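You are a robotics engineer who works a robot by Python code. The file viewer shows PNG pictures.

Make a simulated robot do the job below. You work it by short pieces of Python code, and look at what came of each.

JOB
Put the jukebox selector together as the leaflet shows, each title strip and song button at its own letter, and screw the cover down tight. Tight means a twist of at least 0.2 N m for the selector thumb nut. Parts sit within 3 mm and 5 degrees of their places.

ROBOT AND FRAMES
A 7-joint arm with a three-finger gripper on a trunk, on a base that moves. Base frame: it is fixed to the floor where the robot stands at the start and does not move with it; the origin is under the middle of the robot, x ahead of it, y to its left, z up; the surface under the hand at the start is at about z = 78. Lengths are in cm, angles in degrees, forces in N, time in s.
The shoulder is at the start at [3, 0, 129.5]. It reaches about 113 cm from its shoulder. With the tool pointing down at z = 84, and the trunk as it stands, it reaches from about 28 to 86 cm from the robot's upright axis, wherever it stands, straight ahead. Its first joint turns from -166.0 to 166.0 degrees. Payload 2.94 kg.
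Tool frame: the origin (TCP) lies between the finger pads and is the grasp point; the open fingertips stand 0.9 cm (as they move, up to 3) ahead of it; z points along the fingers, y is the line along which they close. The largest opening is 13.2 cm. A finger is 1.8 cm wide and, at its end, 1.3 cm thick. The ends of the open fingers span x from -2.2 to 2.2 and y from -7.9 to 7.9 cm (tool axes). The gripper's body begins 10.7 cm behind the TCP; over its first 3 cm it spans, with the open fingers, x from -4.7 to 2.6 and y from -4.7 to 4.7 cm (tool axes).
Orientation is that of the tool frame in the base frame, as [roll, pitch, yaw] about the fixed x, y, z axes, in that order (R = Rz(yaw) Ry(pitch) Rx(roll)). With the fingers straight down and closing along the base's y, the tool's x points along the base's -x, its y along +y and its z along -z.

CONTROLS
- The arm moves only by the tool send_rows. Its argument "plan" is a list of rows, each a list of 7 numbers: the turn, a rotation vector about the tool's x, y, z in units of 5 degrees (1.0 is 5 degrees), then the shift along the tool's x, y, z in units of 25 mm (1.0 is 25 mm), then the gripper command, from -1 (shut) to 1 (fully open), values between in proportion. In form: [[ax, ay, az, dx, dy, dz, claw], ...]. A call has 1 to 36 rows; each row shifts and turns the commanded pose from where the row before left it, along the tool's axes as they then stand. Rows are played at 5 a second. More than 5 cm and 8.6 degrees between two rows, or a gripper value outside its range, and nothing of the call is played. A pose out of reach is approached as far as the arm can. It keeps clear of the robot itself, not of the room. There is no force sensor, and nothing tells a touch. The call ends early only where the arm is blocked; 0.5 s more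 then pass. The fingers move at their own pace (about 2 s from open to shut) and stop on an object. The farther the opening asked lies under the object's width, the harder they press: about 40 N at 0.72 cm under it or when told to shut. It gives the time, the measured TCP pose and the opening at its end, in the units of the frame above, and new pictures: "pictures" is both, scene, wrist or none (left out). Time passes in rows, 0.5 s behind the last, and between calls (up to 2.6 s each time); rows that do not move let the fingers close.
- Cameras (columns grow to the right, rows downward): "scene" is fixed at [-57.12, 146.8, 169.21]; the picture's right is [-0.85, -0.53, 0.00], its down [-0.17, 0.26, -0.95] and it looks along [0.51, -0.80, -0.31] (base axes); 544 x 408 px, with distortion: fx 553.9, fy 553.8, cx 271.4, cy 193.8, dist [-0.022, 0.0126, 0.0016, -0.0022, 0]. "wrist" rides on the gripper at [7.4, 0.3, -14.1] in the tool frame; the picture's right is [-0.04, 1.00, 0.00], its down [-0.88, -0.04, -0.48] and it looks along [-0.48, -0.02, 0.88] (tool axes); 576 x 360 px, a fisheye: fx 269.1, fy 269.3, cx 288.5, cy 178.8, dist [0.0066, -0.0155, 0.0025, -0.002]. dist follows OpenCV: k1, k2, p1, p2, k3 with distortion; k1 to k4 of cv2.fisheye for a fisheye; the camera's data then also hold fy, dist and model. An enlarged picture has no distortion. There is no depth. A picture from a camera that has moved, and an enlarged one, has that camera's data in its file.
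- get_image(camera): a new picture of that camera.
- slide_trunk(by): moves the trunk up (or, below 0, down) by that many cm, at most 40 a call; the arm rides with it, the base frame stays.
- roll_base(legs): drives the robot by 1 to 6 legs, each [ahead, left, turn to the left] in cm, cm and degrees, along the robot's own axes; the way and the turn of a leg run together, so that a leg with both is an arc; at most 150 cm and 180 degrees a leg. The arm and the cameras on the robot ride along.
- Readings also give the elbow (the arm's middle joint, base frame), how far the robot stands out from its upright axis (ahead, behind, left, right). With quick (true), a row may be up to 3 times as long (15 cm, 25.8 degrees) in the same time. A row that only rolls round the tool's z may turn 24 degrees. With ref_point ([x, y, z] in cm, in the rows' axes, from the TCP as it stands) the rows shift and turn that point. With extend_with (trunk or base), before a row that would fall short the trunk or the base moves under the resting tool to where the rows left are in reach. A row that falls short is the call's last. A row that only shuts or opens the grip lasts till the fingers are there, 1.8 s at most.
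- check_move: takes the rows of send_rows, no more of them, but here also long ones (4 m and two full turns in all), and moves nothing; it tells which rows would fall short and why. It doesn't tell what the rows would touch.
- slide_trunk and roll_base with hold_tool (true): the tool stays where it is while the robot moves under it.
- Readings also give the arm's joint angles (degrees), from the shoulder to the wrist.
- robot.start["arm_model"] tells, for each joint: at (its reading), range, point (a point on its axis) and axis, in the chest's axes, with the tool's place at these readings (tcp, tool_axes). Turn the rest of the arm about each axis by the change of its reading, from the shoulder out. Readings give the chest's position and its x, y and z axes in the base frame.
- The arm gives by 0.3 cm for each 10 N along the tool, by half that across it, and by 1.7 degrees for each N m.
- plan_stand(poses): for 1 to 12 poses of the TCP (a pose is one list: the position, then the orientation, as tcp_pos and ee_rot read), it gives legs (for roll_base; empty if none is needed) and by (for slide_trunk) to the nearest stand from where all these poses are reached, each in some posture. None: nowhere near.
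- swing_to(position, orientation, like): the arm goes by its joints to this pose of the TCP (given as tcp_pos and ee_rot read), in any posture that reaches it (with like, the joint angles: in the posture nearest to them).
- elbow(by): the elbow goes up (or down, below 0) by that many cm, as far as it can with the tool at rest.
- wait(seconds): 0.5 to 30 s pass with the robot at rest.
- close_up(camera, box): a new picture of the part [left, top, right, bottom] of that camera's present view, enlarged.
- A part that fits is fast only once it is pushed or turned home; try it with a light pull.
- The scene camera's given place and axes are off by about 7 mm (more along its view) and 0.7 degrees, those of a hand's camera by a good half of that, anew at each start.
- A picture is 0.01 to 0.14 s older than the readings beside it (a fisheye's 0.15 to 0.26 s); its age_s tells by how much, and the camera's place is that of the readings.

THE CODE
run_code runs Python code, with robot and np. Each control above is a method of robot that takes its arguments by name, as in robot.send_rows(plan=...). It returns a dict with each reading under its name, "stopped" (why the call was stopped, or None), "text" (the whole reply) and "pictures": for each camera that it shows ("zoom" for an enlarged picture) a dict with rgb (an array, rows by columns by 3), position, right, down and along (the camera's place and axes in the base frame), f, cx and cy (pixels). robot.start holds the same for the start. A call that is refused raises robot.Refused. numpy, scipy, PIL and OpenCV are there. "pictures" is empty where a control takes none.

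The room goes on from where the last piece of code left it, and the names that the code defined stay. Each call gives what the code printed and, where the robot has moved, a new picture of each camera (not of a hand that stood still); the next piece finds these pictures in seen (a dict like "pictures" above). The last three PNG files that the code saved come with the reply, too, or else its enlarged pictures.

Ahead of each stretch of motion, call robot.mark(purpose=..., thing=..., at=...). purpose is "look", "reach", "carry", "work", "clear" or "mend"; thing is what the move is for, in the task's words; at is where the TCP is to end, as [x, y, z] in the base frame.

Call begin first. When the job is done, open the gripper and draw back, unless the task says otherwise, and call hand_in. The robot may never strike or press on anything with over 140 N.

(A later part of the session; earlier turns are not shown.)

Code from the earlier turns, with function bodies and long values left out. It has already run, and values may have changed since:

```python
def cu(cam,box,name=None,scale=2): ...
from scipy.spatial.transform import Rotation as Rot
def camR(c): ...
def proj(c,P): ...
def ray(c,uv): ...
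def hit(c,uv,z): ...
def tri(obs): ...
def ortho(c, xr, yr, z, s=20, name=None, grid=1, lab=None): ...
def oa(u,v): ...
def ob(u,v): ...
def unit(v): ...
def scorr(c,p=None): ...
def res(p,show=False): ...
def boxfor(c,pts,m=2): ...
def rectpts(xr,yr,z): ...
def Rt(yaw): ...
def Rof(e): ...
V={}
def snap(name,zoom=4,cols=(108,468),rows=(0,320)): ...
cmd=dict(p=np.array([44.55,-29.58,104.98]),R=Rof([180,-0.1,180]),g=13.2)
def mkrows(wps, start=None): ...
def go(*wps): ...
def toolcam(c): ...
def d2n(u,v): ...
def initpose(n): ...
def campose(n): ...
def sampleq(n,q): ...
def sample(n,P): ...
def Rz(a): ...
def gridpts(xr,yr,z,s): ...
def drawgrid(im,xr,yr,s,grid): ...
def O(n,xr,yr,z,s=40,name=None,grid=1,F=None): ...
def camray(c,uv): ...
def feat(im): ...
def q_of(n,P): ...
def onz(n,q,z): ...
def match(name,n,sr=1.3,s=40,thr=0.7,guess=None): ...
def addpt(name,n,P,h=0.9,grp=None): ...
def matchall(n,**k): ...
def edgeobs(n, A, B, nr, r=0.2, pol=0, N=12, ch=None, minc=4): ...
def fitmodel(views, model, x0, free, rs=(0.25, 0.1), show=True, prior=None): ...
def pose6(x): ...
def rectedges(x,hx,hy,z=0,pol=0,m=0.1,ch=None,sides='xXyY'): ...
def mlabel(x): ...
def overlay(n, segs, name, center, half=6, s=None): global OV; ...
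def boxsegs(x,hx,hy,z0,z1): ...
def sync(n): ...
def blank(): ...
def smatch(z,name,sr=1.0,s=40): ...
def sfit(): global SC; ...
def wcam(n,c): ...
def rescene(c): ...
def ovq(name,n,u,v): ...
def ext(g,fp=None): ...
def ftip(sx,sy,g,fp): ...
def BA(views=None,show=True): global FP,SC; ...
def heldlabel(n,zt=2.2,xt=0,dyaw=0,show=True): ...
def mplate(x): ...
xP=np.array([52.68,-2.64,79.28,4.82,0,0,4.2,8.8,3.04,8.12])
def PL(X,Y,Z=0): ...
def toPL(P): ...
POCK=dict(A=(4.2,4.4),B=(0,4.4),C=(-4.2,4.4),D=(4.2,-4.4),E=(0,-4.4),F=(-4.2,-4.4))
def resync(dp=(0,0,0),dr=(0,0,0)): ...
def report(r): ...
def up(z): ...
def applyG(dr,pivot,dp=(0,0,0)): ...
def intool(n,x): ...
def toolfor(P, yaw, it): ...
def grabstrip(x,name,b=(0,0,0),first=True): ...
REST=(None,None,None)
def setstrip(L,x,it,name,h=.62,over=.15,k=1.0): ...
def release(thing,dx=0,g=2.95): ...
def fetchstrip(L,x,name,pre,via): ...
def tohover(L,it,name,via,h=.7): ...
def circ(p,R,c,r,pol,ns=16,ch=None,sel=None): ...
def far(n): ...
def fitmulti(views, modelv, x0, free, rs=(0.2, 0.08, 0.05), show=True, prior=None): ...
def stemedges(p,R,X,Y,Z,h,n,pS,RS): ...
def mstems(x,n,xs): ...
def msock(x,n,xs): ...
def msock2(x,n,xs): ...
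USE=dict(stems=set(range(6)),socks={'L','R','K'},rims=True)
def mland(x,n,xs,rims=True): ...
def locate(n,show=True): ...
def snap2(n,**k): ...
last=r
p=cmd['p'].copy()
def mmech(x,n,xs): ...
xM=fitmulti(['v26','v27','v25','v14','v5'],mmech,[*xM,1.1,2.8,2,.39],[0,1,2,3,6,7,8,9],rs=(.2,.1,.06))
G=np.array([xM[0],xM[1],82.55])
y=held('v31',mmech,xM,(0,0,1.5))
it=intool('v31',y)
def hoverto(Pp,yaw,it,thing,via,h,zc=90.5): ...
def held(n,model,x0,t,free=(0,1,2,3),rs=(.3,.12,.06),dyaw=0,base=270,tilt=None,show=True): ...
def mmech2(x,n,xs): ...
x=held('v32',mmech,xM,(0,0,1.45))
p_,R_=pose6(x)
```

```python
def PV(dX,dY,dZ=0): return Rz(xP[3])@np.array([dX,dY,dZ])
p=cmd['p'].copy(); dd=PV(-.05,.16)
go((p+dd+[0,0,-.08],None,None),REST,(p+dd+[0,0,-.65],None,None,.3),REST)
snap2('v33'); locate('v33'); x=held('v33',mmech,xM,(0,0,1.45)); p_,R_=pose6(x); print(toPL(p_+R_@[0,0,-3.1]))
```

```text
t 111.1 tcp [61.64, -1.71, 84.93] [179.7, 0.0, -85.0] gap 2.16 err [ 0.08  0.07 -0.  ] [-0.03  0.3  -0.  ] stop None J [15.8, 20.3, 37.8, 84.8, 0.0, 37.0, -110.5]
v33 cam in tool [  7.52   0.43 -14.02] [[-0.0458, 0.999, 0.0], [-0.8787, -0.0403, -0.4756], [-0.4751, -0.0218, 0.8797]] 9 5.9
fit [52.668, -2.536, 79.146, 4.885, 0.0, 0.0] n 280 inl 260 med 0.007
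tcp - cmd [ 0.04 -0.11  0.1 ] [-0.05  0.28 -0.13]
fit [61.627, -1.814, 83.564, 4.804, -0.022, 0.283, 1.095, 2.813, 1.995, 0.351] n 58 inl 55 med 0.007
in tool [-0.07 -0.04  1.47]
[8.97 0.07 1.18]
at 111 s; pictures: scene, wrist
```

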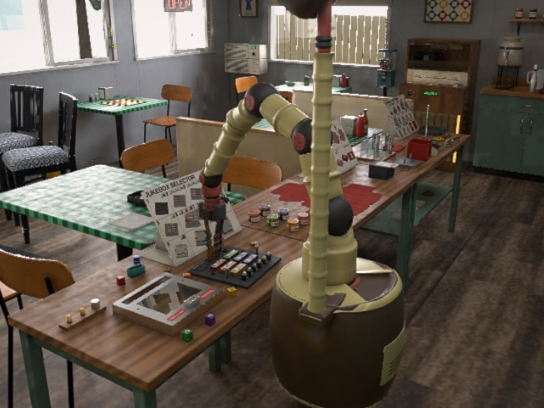

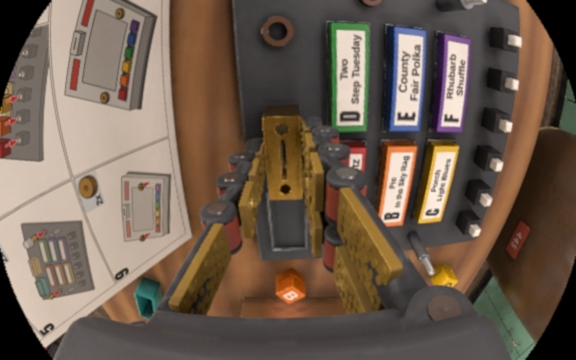

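```python
p=cmd['p'].copy()
go((p+PV(0,-.04,-1.35),None,None,.35),REST)
snap2('v34'); locate('v34'); x=held('v34',mmech,xM,(0,0,1.45)); p_,R_=pose6(x); print(toPL(p_+R_@[0,0,-3.1]))
GR=(-1,.6,.6)
def mbox(x,n,xs):
    # silhouette of the teal box against the background: far top edges, near bottom edges
    p,R=pose6(x); pS,RS=pose6(xs); C=campose(n)[0]; E=[]
    for k,u,h in zip('XxYy',[(1,0,0),(-1,0,0),(0,1,0),(0,-1,0)],[xs[6],xs[6],xs[7],xs[7]]):
        u=np.array(u); near=(C-pS)@(RS@u)>h
        E+=rectedges(x,x[6],x[7],-x[8] if near else -.08,-1,m=.4,ch=GR,sides=k)
    return E
xX=fitmulti(['v26','v27','v25','v14','v31'],mbox,[79.1,20.8,81.0,-13.5,0,0,1.35,2.95,3.05],[0,1,2,3,6,7,8],rs=(.2,.1,.06))
overlay('v31',boxsegs(xX,xX[6],xX[7],0,-xX[8]),'a.png',xX[:3],5)
```

```text
t 112.4 tcp [61.66, -1.67, 83.9] [180.0, -0.1, -85.2] gap 2.16 err [0.09 0.15 0.32] [-0.1  -0.01 -0.2 ] stop None J [15.8, 21.2, 38.2, 84.4, -0.3, 35.9, -110.2]
v34 cam in tool [  7.54   0.43 -14.06] [[-0.0434, 0.9991, -0.0007], [-0.8807, -0.0386, -0.4721], [-0.4717, -0.0199, 0.8816]] 9 5.4
fit [52.683, -2.516, 79.279, 4.758, 0.0, 0.0] n 280 inl 242 med 0.008
tcp - cmd [ 0.02 -0.07  0.29] [-0.23 -0.01 -0.13]
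fit [61.623, -1.819, 82.395, 4.793, -0.235, 0.008, 1.095, 2.813, 1.995, 0.351] n 59 inl 52 med 0.009
in tool [-0.07 -0.04  1.48]
[8.98 0.05 0.02]
fit [79.095, 20.828, 80.946, -13.068, 0.0, 0.0, 1.38, 2.994, 2.986] n 145 inl 129 med 0.005
at 112 s; pictures: scene, wrist, a.png
```

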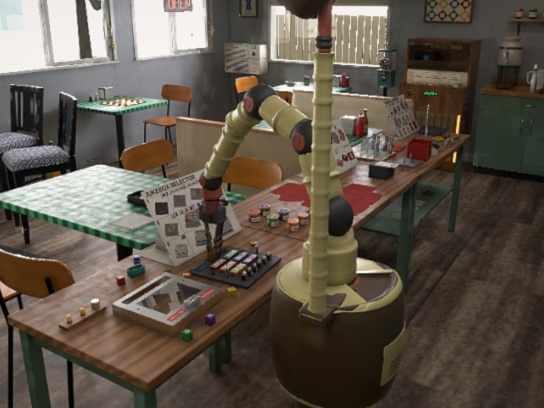

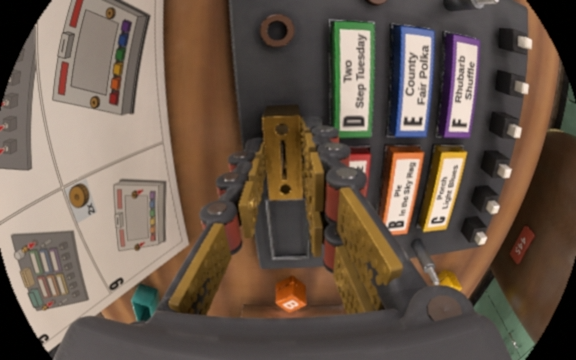

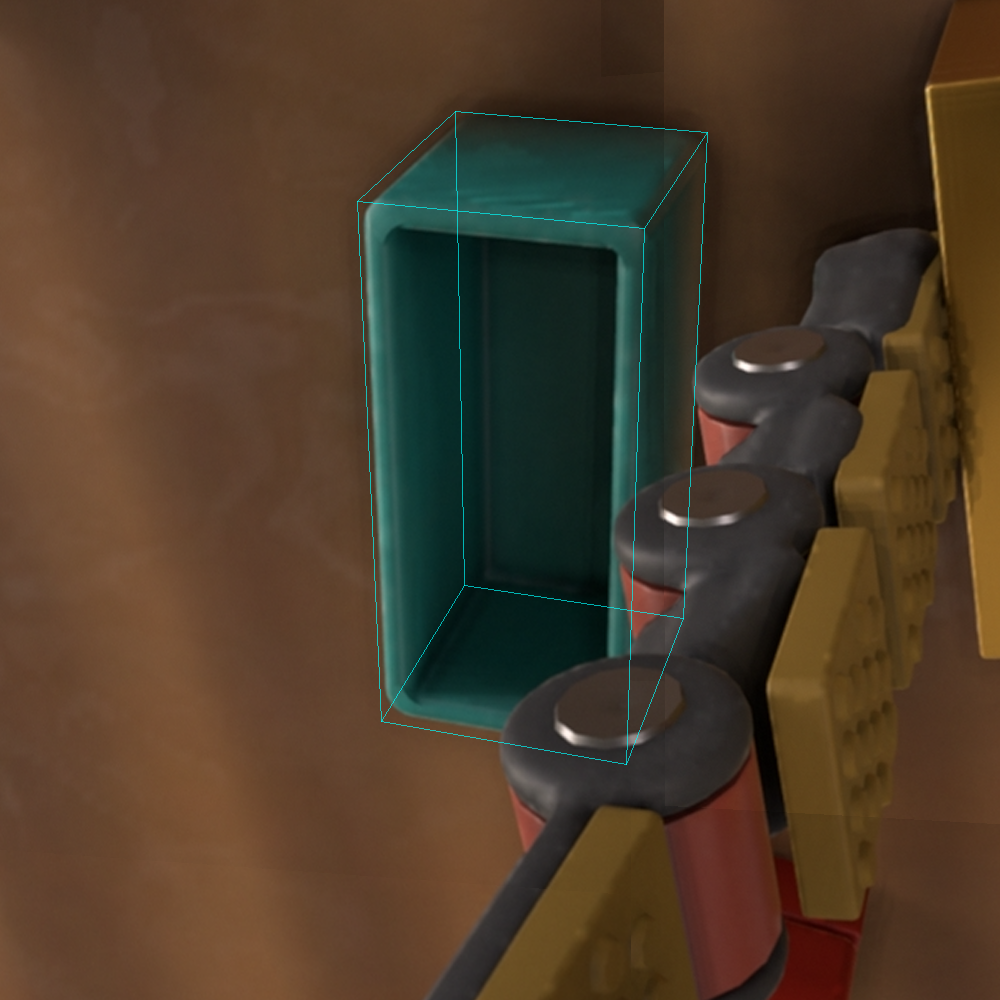

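```python
xQ=fitmulti(['v2','v25'],lambda x,n,xs:rectedges([*PL(x[0],x[1],.4),xP[3],0,0],x[2],x[3],0,-1,m=.3),[9,7.8,1.66,3.27],[0,1,2,3],rs=(.12,.06))
go(*release('coin mechanism',0,3.2))
G=np.array([xX[0],xX[1],82.5])
robot.mark(purpose='reach',thing='coin box',at=list(G))
go(([62,0,89],None,3.9),([70,18,89],265,None),([78,20.6,88],270+xX[3],None),(G+[0,0,4],None,None,3.3),(G+[0,0,1.8],None,None,1.4),(G,None,None,.9),REST,(None,None,2.1))
assert last['finger_gap']>2.4
snap2('v35'); y=held('v35',mbox,xX,(0,0,1.55)); it=intool('v35',y)
T=hoverto(PL(xQ[0],xQ[1],3.0),xP[3],it,'coin box',[(up(86),None,None,2),([77,20.5,88.5],None,None),([68,16,89],265,None)],.75,89)
snap2('v36'); locate('v36'); x=held('v36',mbox,xX,it[0]); print(toPL(x)-[xQ[0],xQ[1],3])
overlay('v36',boxsegs(x,1.38,3,0,-3)+mland(xP,'v36',xP)+rectedges([*PL(xQ[0],xQ[1],.4),xP[3],0,0],xQ[2],xQ[3]),'a.png',x[:3],8)
```

```text
fit [9.013, 7.822, 1.672, 3.272] n 96 inl 82 med 0.011
t 113.6 tcp [61.49, -1.69, 86.49] [-179.8, 0.0, -85.2] gap 3.25 err [-0.08  0.13 -0.09] [ 0.02 -0.2  -0.2 ] stop None J [15.9, 18.6, 37.3, 85.7, 0.2, 38.0, -110.8]
t 118.8 tcp [79.02, 20.96, 82.47] [-180.0, -0.3, -102.9] gap 2.84 err [-0.08  0.13 -0.03] [-0.29  0.07  0.17] stop None J [-5.5, 44.3, 26.3, 58.8, -0.2, 50.3, -71.4]
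v35 cam in tool [  7.45   0.32 -14.14] [[-0.0433, 0.9991, 0.0014], [-0.8784, -0.0374, -0.4765], [-0.476, -0.0219, 0.8792]] 9 5.8
fit [79.012, 20.904, 80.927, -12.947, -0.294, -0.058, 1.38, 2.994, 2.986] n 41 inl 30 med 0.006
in tool [ 0.03 -0.01  1.58]
t 122.3 tcp [61.01, 5.89, 84.62] [-179.8, 0.0, -85.3] gap 2.84 err [ 0.01 -0.05  0.01] [ 0.02 -0.2  -0.18] stop None J [8.5, 17.8, 39.1, 88.2, 0.3, 34.5, -103.4]
v36 cam in tool [  7.63   0.35 -14.06] [[-0.044, 0.999, -0.0014], [-0.8782, -0.0394, -0.4766], [-0.4762, -0.0197, 0.8791]] 9 5.2
fit [52.704, -2.574, 79.292, 4.841, 0.0, 0.0] n 206 inl 183 med 0.005
tcp - cmd [-0.03 -0.23 -0.01] [ 0.03 -0.18 -0.21]
fit [60.984, 5.685, 83.021, 4.619, 0.013, -0.178, 1.38, 2.994, 2.986] n 41 inl 40 med 0.005
in tool [ 0.03 -0.01  1.58]
[-0.04 -0.22  0.74]
at 122 s; pictures: scene, wrist, a.png
```

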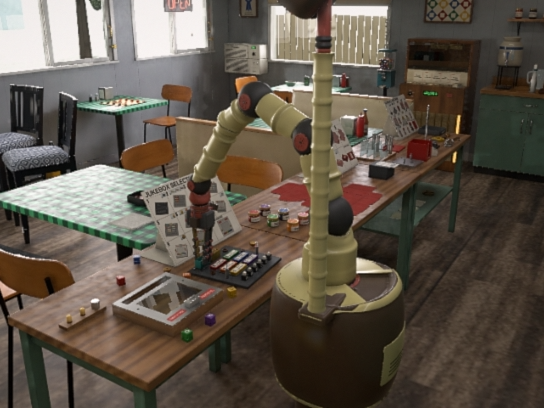

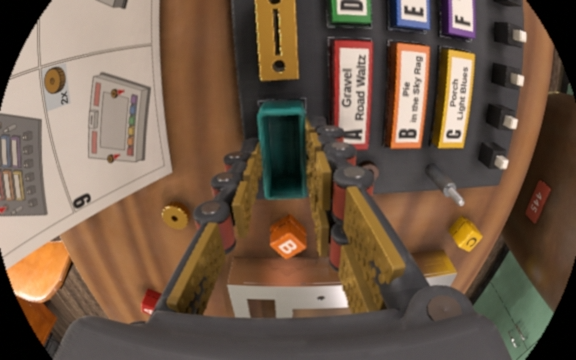

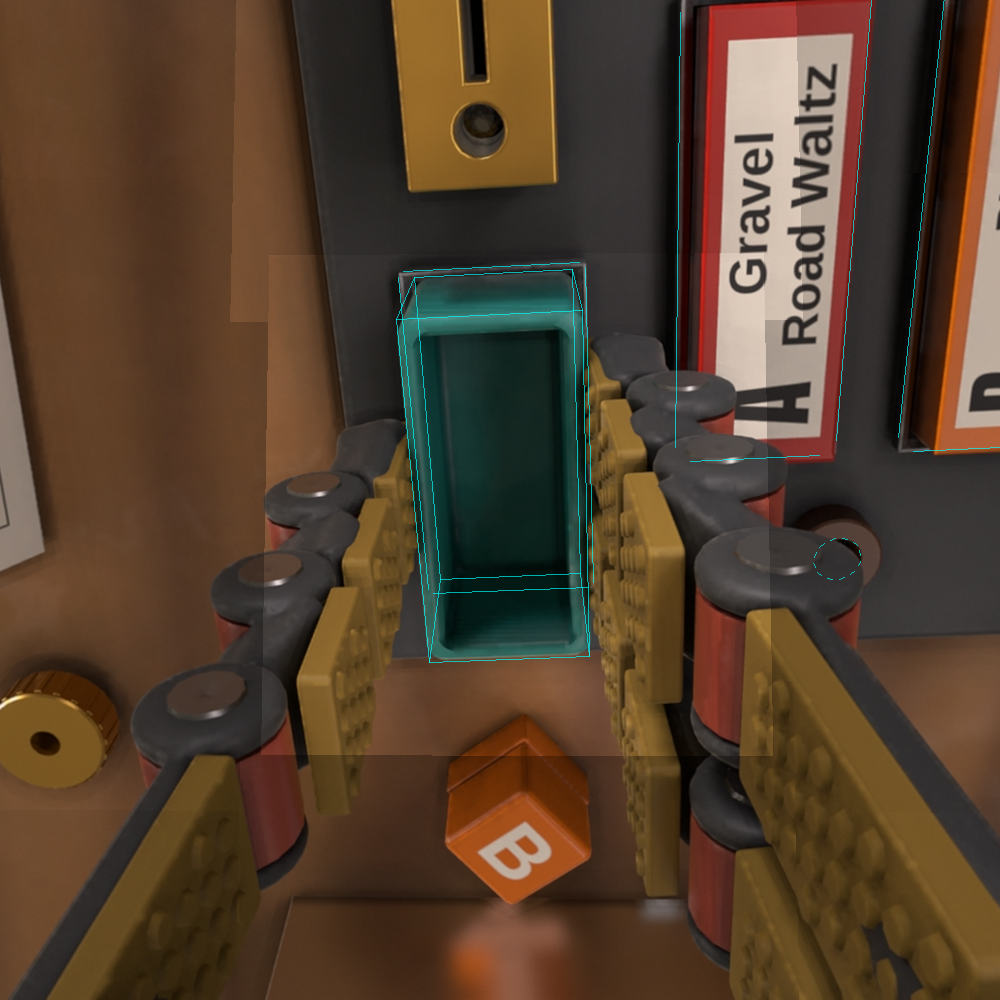

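```python
p=cmd['p'].copy(); dd=PV(.02,.13)
go((p+dd+[0,0,-.1],Rz(.15)@cmd['R'],None),REST,(p+dd+[0,0,-.9],None,None,.3),REST)
snap2('v37'); locate('v37'); x=held('v37',mbox,xX,it[0]); print(toPL(x)-[xQ[0],xQ[1],3])
overlay('v14',[],'a.png',np.array([71.7,50,80]),8)
zr=rescene(cu('scene',[55,290,115,335],'b.png'))
```

```text
t 123.5 tcp [60.87, 6.08, 83.78] [-179.8, -0.1, -85.4] gap 2.84 err [-0.13  0.01  0.07] [-0.08 -0.21 -0.43] stop None J [8.1, 18.5, 39.5, 88.0, 0.0, 33.6, -102.7]
v37 cam in tool [  7.48   0.24 -14.14] [[-0.0427, 0.9991, 0.0007], [-0.879, -0.0373, -0.4754], [-0.4749, -0.021, 0.8798]] 9 5.8
fit [52.566, -2.531, 79.214, 4.738, 0.0, 0.0] n 193 inl 183 med 0.005
tcp - cmd [ 0.   -0.13  0.17] [-0.11 -0.25 -0.32]
fit [61.033, 5.801, 82.466, 4.645, -0.13, -0.238, 1.38, 2.994, 2.986] n 35 inl 35 med 0.004
in tool [ 0.14 -0.01  1.41]
[ 0.02 -0.11  0.19]
at 124 s; pictures: scene, wrist, a.png, b.png
```

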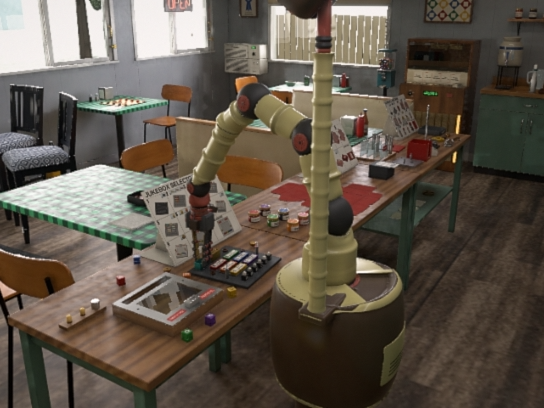

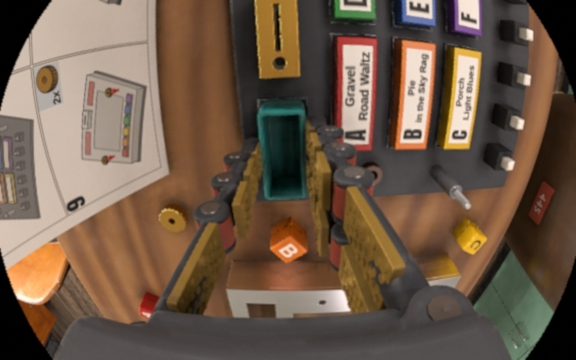

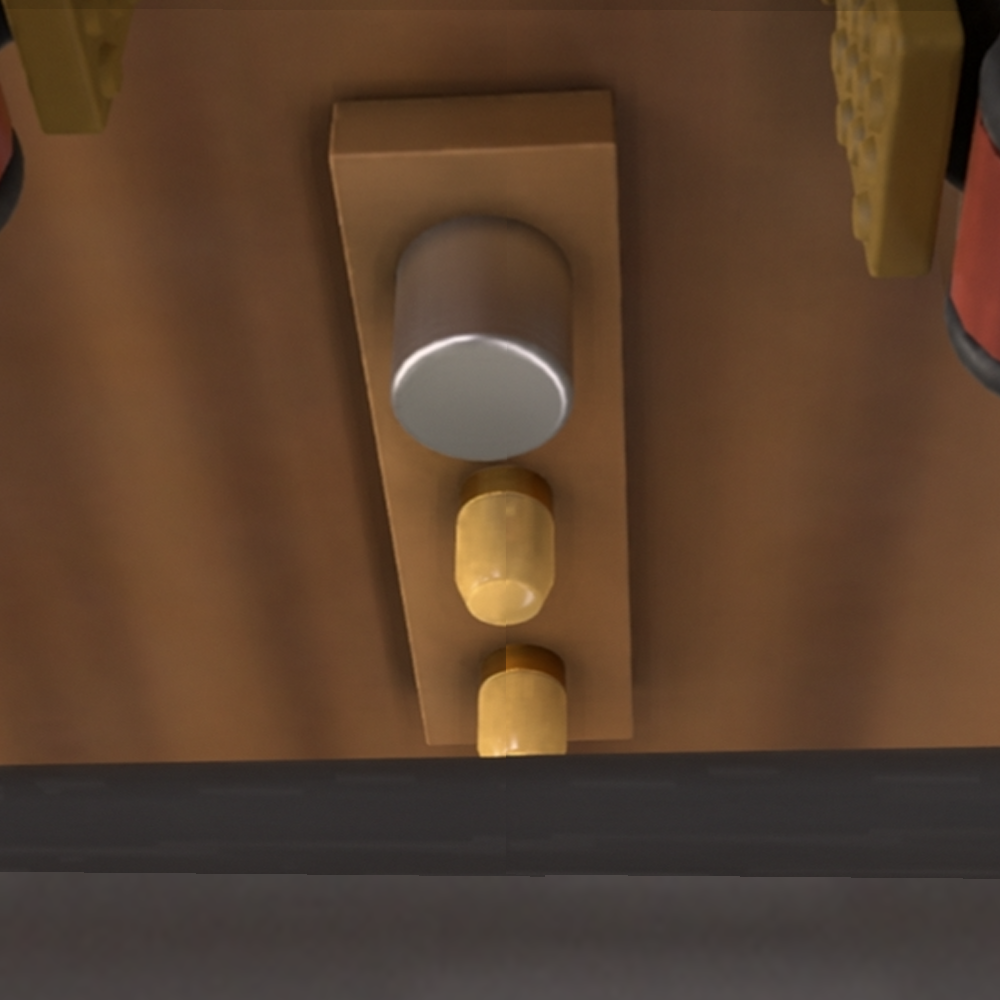

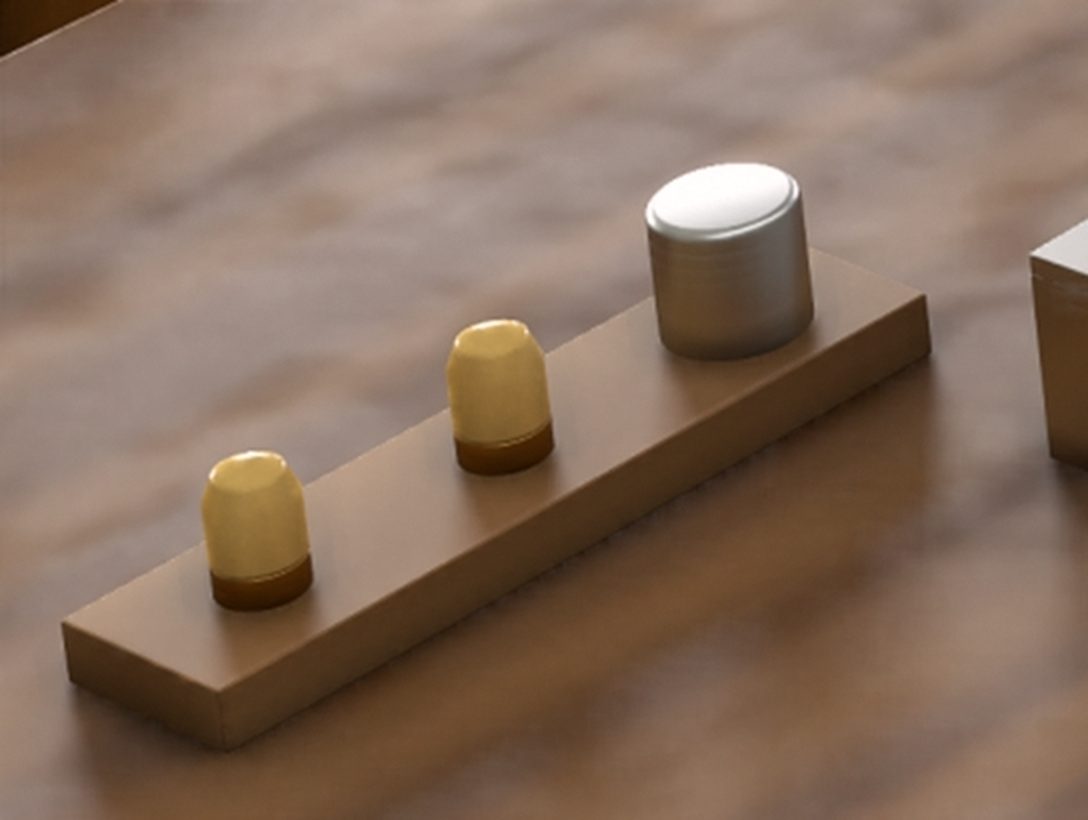

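```python
print(toPL(V['v37']['p']+V['v37']['R']@it[0])-[xQ[0],xQ[1],3])
def cylsides(p,R,r,z0,z1,C,pol=0,ch=None):
    a=R[:,2]; d=C-p; d=d-a*(d@a); D=np.linalg.norm(d); e1=d/D; e2=np.cross(a,e1); c=r/D; E=[]
    for s in(1,-1):
        u=e1*c+s*e2*np.sqrt(1-c*c); E.append((p+u*r+a*z0,p+u*r+a*z1,u,pol,ch))
    return E
def arcs(x,xs,n,r,rs_,z,nearside,pol=0,ch=None,ns=20):
    p,R=pose6(x); pS,RS=pose6(xs); C=campose(n)[0]; d=unit((C-pS)*[1,1,0]); E=circ(p,R,(0,0,z),r,pol,ns,ch); Es=circ(pS,RS,(0,0,z),rs_,pol,ns,ch)
    return [e for e,f in zip(E,Es) if (f[2]@d)*(1 if nearside else -1)>.25]
def mcan(x,n,xs):
    p,R=pose6(x); C=campose(n)[0]
    return cylsides(p,R,x[6],-x[7]+.2,-.3,C)+arcs(x,xs,n,x[6]-.04,1,-.04,False)+arcs(x,xs,n,x[6],1,-x[7],True)
xK=fitmulti(['v14','v15'],mcan,[71.7,45.9,81.5,0,0,0,1.27,2.4],[0,1,2,6,7],rs=(.3,.15,.08))
go(*release('coin box',0,3.8))
G=np.array([xK[0],xK[1],83.0])
robot.mark(purpose='reach',thing='metal can',at=list(G))
go(([61.5,8,89],None,3.7),([71.3,44,89],270,None),(G+[0,0,3.6],None,None,2),(G+[0,0,3],None,None),REST,REST)
snap2('v38'); print(V['v38']['p']-cmd['p'])
xK=fitmulti(['v38'],mcan,xK,[0,1],rs=(.3,.15,.08))
overlay('v38',mcan(xK,'v38',xK),'a.png',xK[:3]+[0,3,0],7)
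```

```text
[ 0.02 -0.    0.02]
fit [71.704, 46.286, 81.279, 0.0, 0.0, 0.0, 1.312, 2.514] n 49 inl 37 med 0.007
t 124.7 tcp [61.31, 6.12, 86.9] [-179.9, -0.1, -84.8] gap 3.81 err [0.31 0.05 0.19] [-0.09 -0.11  0.17] stop None J [8.0, 16.3, 38.0, 88.6, -0.1, 36.8, -103.1]
t 127.8 tcp [71.65, 46.43, 85.98] [-179.9, -0.2, -90.2] gap 3.67 err [-0.05  0.14 -0.02] [-0.2 -0.1 -0.2] stop None J [-26.3, 41.6, 25.4, 60.1, -0.2, 52.6, -63.3]
v38 cam in tool [  7.67   0.17 -14.15] [[-0.0437, 0.999, -0.0012], [-0.8785, -0.039, -0.4761], [-0.4757, -0.0198, 0.8794]] 9 5.9
[0.   0.01 0.02]
fit [71.645, 46.235, 81.279, 0.0, 0.0, 0.0, 1.312, 2.514] n 23 inl 13 med 0.029
at 128 s; pictures: scene, wrist, a.png
```

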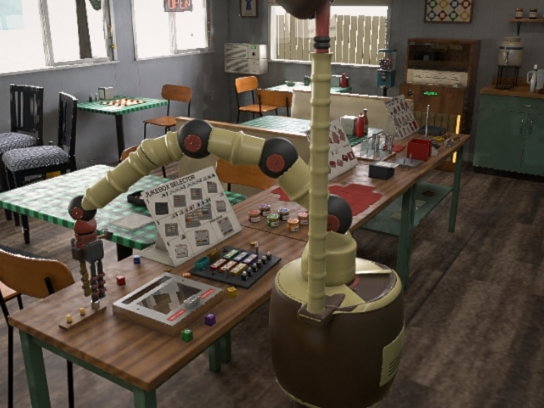

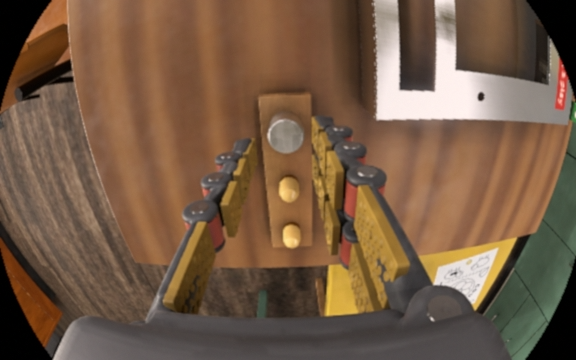

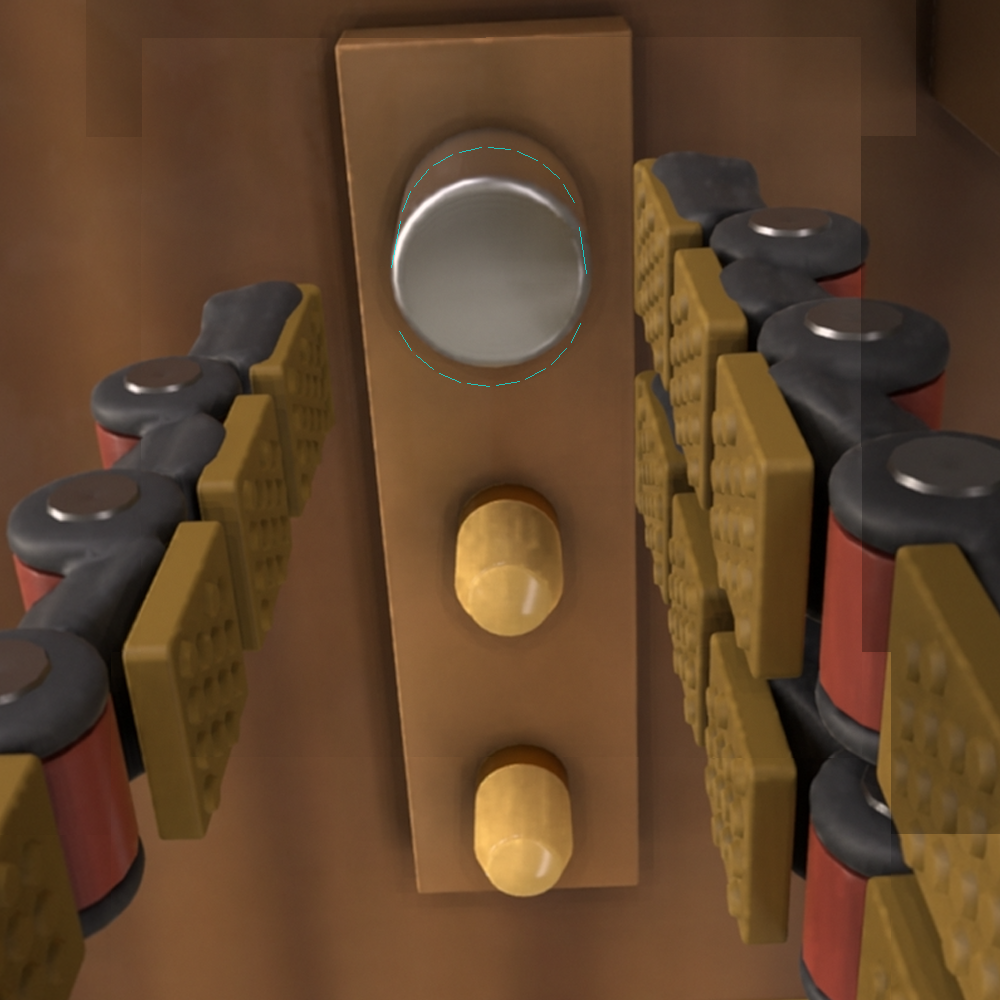

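```python
xK=fitmulti(['v38','v14','v15'],mcan,[71.65,45.95,81.55,0,0,0,1.3,2.45],[0,1,2,6,7],rs=(.25,.12,.07))
xr=fitmulti(['v38','v14','v15'],lambda x,n,xs:rectedges(x,x[6],x[7],0,0,m=.5),[71.65,50.9,79.1,0,0,0,2,7.5],[0,1,2,3,6,7],rs=(.3,.12,.07))
def mlamp(x,n,xs):
    p,R=pose6(x); C=campose(n)[0]   # origin: bottom of the collar
    return cylsides(p,R,x[6],.6,1.5,C,-1)+arcs(x,xs,n,x[6]-.02,1,0,True,0)+arcs(x,xs,n,x[6]-.02,1,x[7],True,-1)
xL1=fitmulti(['v38','v14','v15'],mlamp,[71.65,50.95,79.1,0,0,0,.78,.45],[0,1,2,6,7],rs=(.2,.1,.06))
xL2=fitmulti(['v38','v14'],mlamp,[71.65,55.95,*xL1[2:]],[0,1],rs=(.2,.1,.06))
sg=lambda n:mcan(xK,n,xK)+mlamp(xL1,n,xL1)+mlamp(xL2,n,xL2)+rectedges(xr,xr[6],xr[7])
overlay('v38',sg('v38'),'a.png',xK[:3]+[0,3,0],7);overlay('v14',sg('v14'),'b.png',xK[:3]+[0,3,0],7)
```

```text
fit [71.634, 45.812, 81.734, 0.0, 0.0, 0.0, 1.256, 2.518] n 70 inl 49 med 0.016
fit [71.646, 50.796, 79.218, -0.157, 0.0, 0.0, 1.956, 7.478] n 79 inl 63 med 0.004
fit [71.668, 50.767, 79.271, 0.0, 0.0, 0.0, 0.794, 0.545] n 38 inl 31 med 0.007
fit [71.679, 55.761, 79.271, 0.0, 0.0, 0.0, 0.794, 0.545] n 41 inl 32 med 0.01
at 128 s; pictures: a.png, b.png
```

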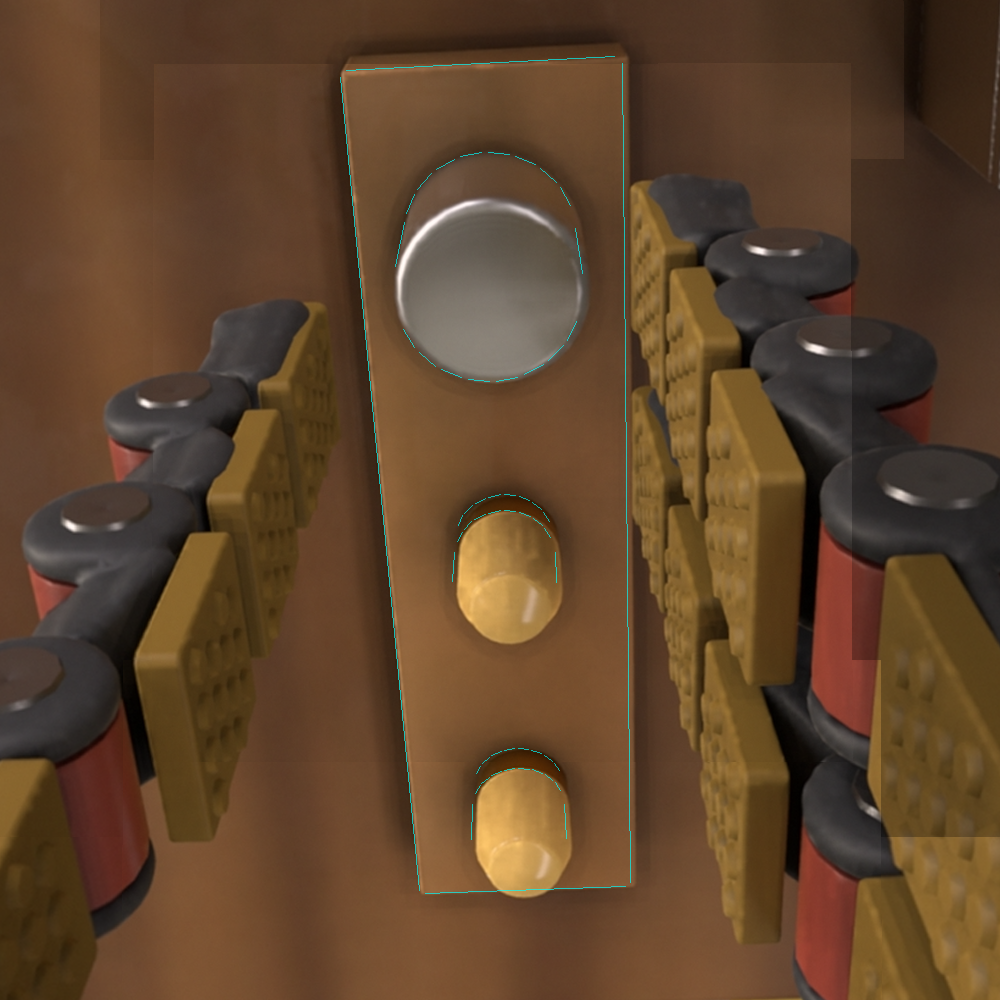

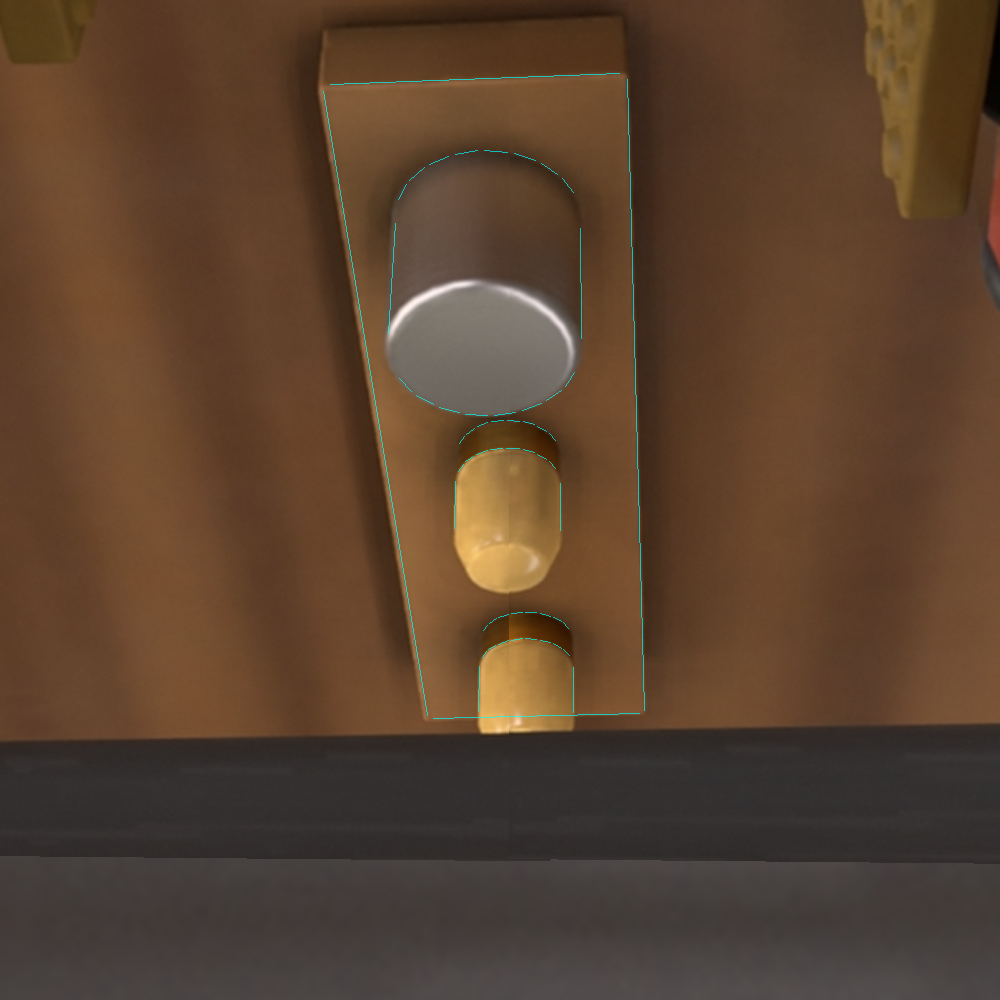

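```python
G=np.array([71.6,45.8,83.0])
go((G+[0,0,1.6],None,None,1.5),(G,None,None,.8),REST,(None,None,1.8))
snap2('v39'); y=held('v39',mcan,xK,(0,0,1.27),free=(0,1)); overlay('v39',mcan(y,'v39',y),'a.png',y[:3],4)
assert last['finger_gap']>2.1
robot.mark(purpose='carry',thing='metal can',at=list(PL(9,-7.8,4.6)))
go((up(84.5),None,None,.5),(up(88),None,None,1.8))
snap2('v40'); y=held('v40',mcan,xK,(0,0,1.27),free=(0,1)); overlay('v40',mcan(y,'v40',y),'b.png',y[:3],6)
zr=rescene(cu('scene',[75,280,115,320],'c.png'))
```

```text
t 130.1 tcp [71.53, 45.84, 82.98] [-179.9, -0.3, -90.2] gap 2.46 err [-0.07  0.04 -0.02] [-0.3 -0.1 -0.2] stop None J [-26.1, 43.1, 26.4, 60.1, -0.3, 50.0, -63.4]
v39 cam in tool [  7.59   0.27 -13.99] [[-0.0435, 0.9991, -0.0004], [-0.8781, -0.0384, -0.4768], [-0.4764, -0.0204, 0.879]] 9 6.6
fit [71.522, 45.699, 81.668, -0.193, -0.281, -0.107, 1.256, 2.518] n 32 inl 21 med 0.023
in tool [0.05 0.02 1.27]
t 131.6 tcp [71.66, 45.99, 88.1] [179.8, -0.3, -90.2] gap 2.46 err [0.06 0.19 0.1 ] [-0.3  0.2 -0.2] stop None J [-26.1, 40.0, 24.9, 60.8, -0.3, 54.2, -63.5]
v40 cam in tool [  7.62   0.28 -14.05] [[-0.0437, 0.999, 0.0022], [-0.8794, -0.0374, -0.4746], [-0.4741, -0.0227, 0.8802]] 9 5.5
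fit [71.653, 45.802, 86.808, -0.2, -0.357, 0.121, 1.256, 2.518] n 31 inl 20 med 0.017
in tool [0.06 0.03 1.27]
at 132 s; pictures: scene, wrist, a.png, b.png, c.png
```

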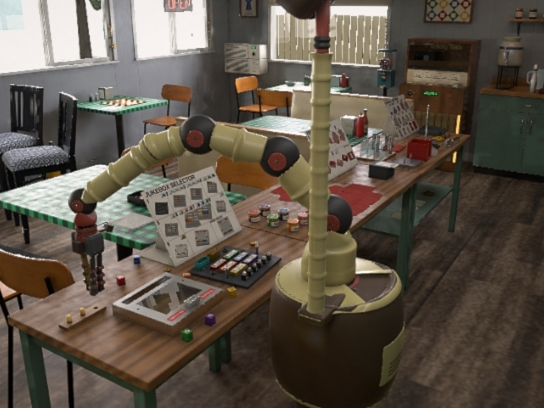

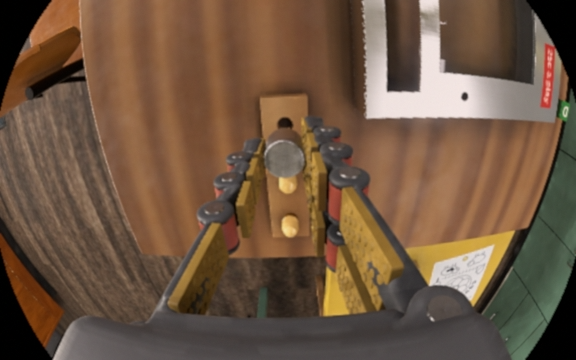

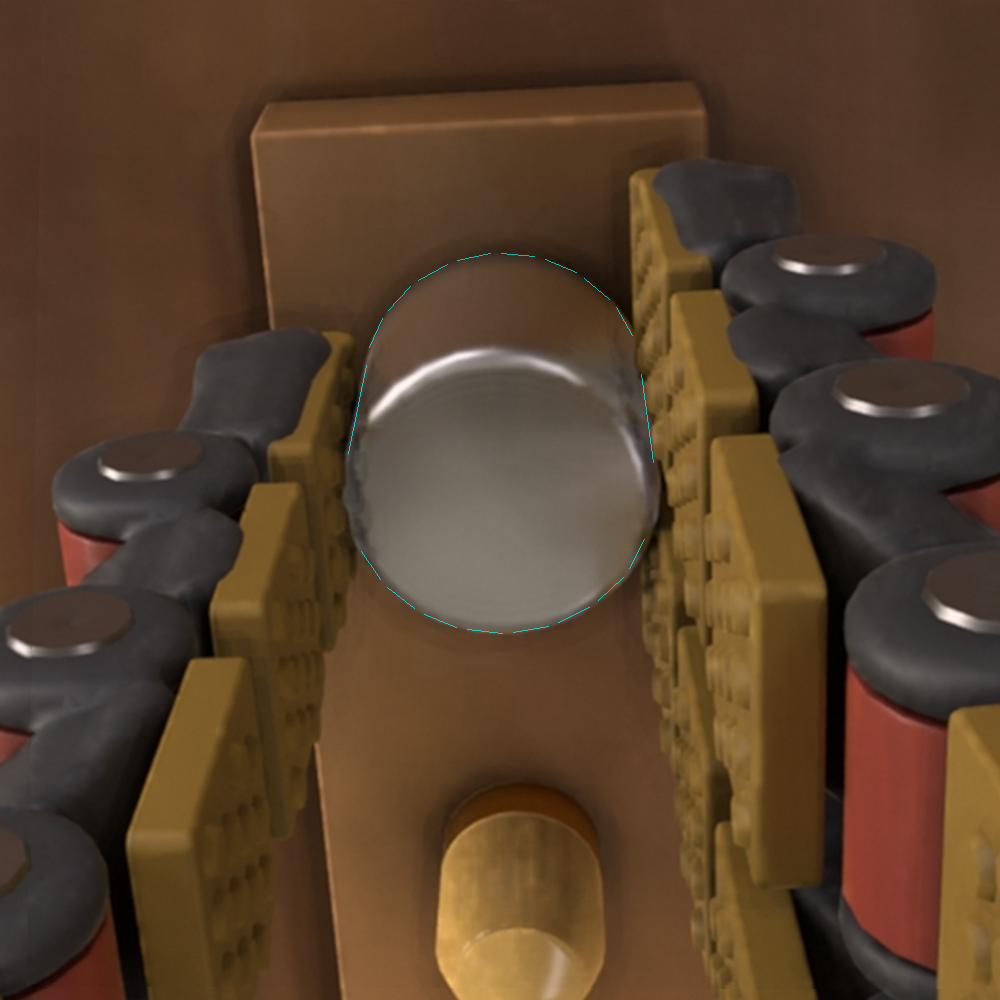

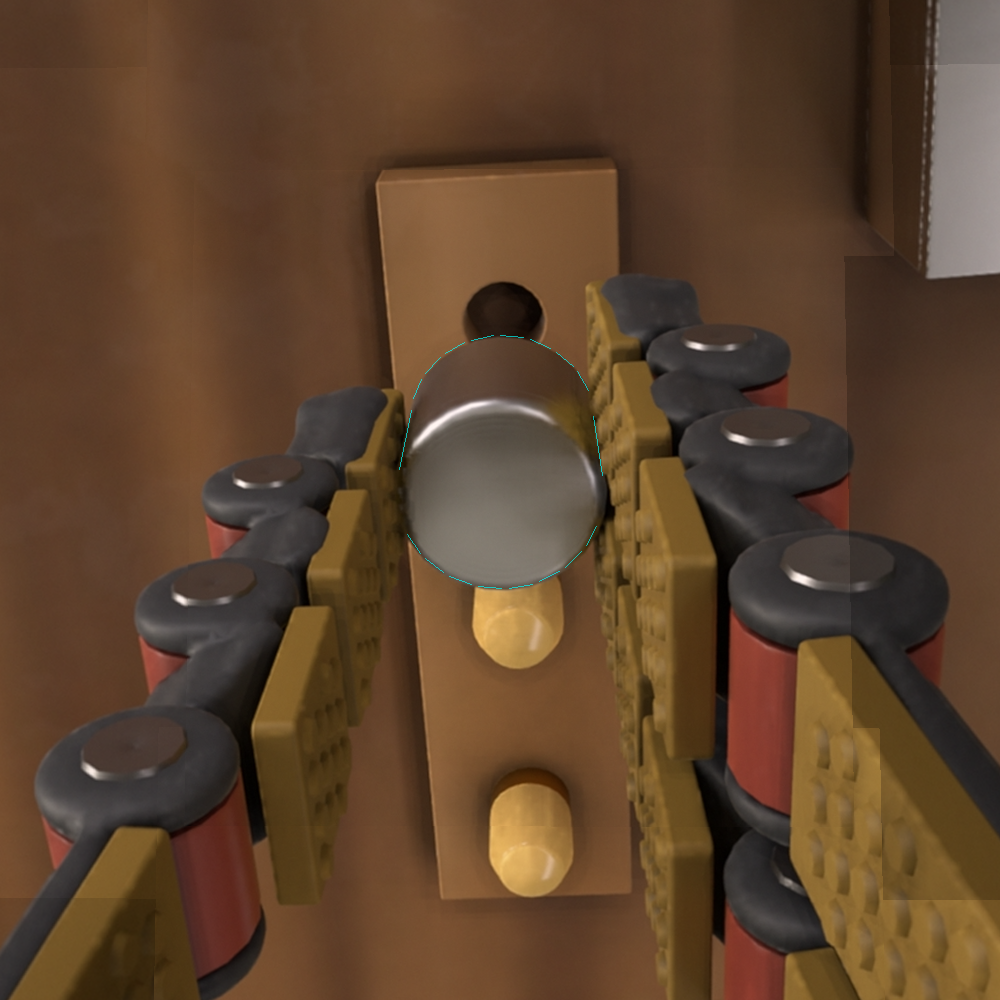

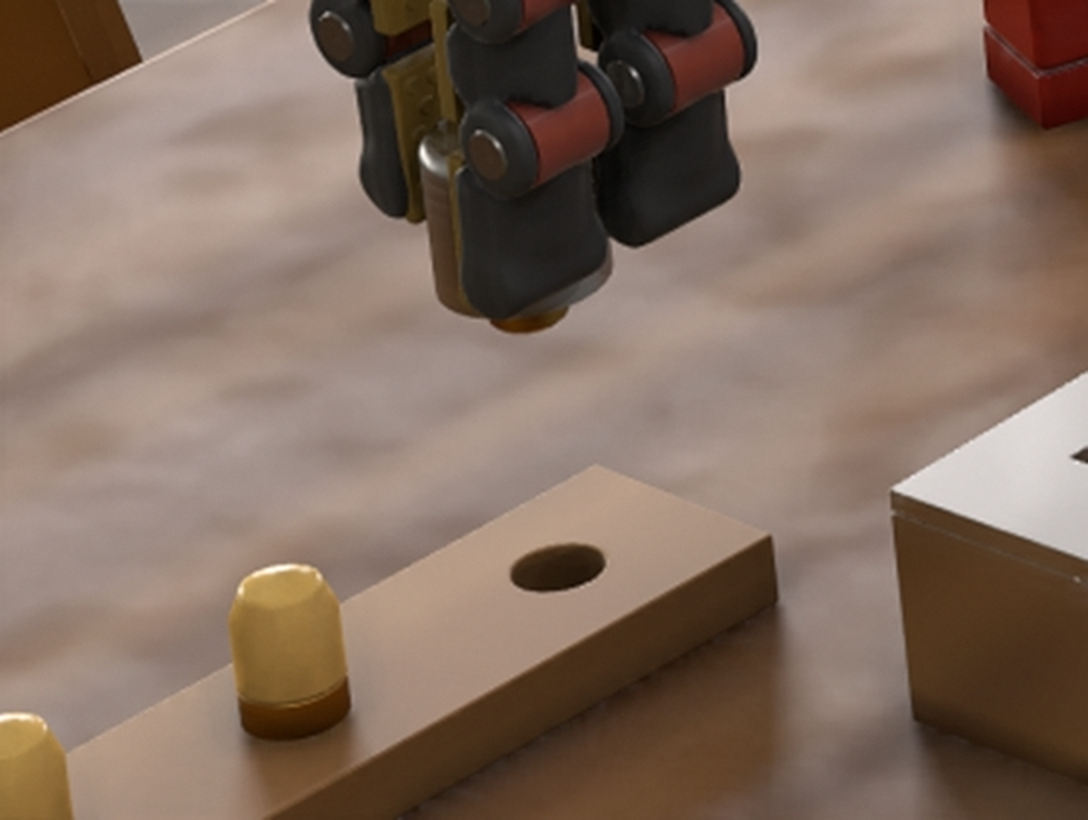

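```python
it=(np.array([.05,.03,1.27]),Rt(270).T)
def hover2(T,ty,via,h,zc=89):
    u=unit(np.r_[np.array(via[-1][0] if via else cmd['p'])[:2]-T[:2],0]); H=T+[0,0,h]
    go(*via,([T[0]+u[0]*1.2,T[1]+u[1]*1.2,max(zc,H[2]+3.5)],ty,None),(H+[0,0,2.4],None,None,3),(H+[0,0,.8],None,None,.8),(H,None,None,.4),REST,REST)
T,ty=toolfor(PL(8.99,-7.8,3.3),xP[3],it)
hover2(T+[0,.1,0],ty,[([69,35,89.5],None,None)],1.05,89.5)
snap2('v41'); USE['socks']={'R','L'}; locate('v41')
def tip(n,t): return toPL(V[n]['p']+V[n]['R']@np.array(t))
y=held('v41',mcan,xK,(0.05,0.03,1.27),free=(0,1)); print(tip('v41',(.05,.03,4.47))-[8.99,-7.8,0])
overlay('v41',mcan(y,'v41',y)+mland(xP,'v41',xP),'a.png',y[:3]+[-4,0,-1],11)
cu('scene',[220,230,260,262],'b.png');
```

```text
t 136.2 tcp [62.33, -9.51, 84.71] [-179.9, 0.0, -85.6] gap 2.46 err [ 0.01 -0.01 -0.19] [ 0.01 -0.1  -0.42] stop None J [22.7, 24.7, 35.2, 80.5, 0.2, 39.3, -117.2]
v41 cam in tool [  7.52   0.31 -14.23] [[-0.0418, 0.9991, -0.0008], [-0.8783, -0.0372, -0.4767], [-0.4763, -0.0192, 0.8791]] 9 5.8
fit [52.712, -2.413, 79.183, 4.812, 0.0, 0.0] n 179 inl 168 med 0.004
tcp - cmd [-0.04 -0.28 -0.02] [ 0.02 -0.09 -0.36]
fit [62.282, -9.844, 83.614, 4.463, 0.014, -0.095, 1.256, 2.518] n 28 inl 22 med 0.011
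in tool [0.06 0.01 1.27]
[-0.04 -0.18  1.13]
at 136 s; pictures: scene, wrist, a.png, b.png
```

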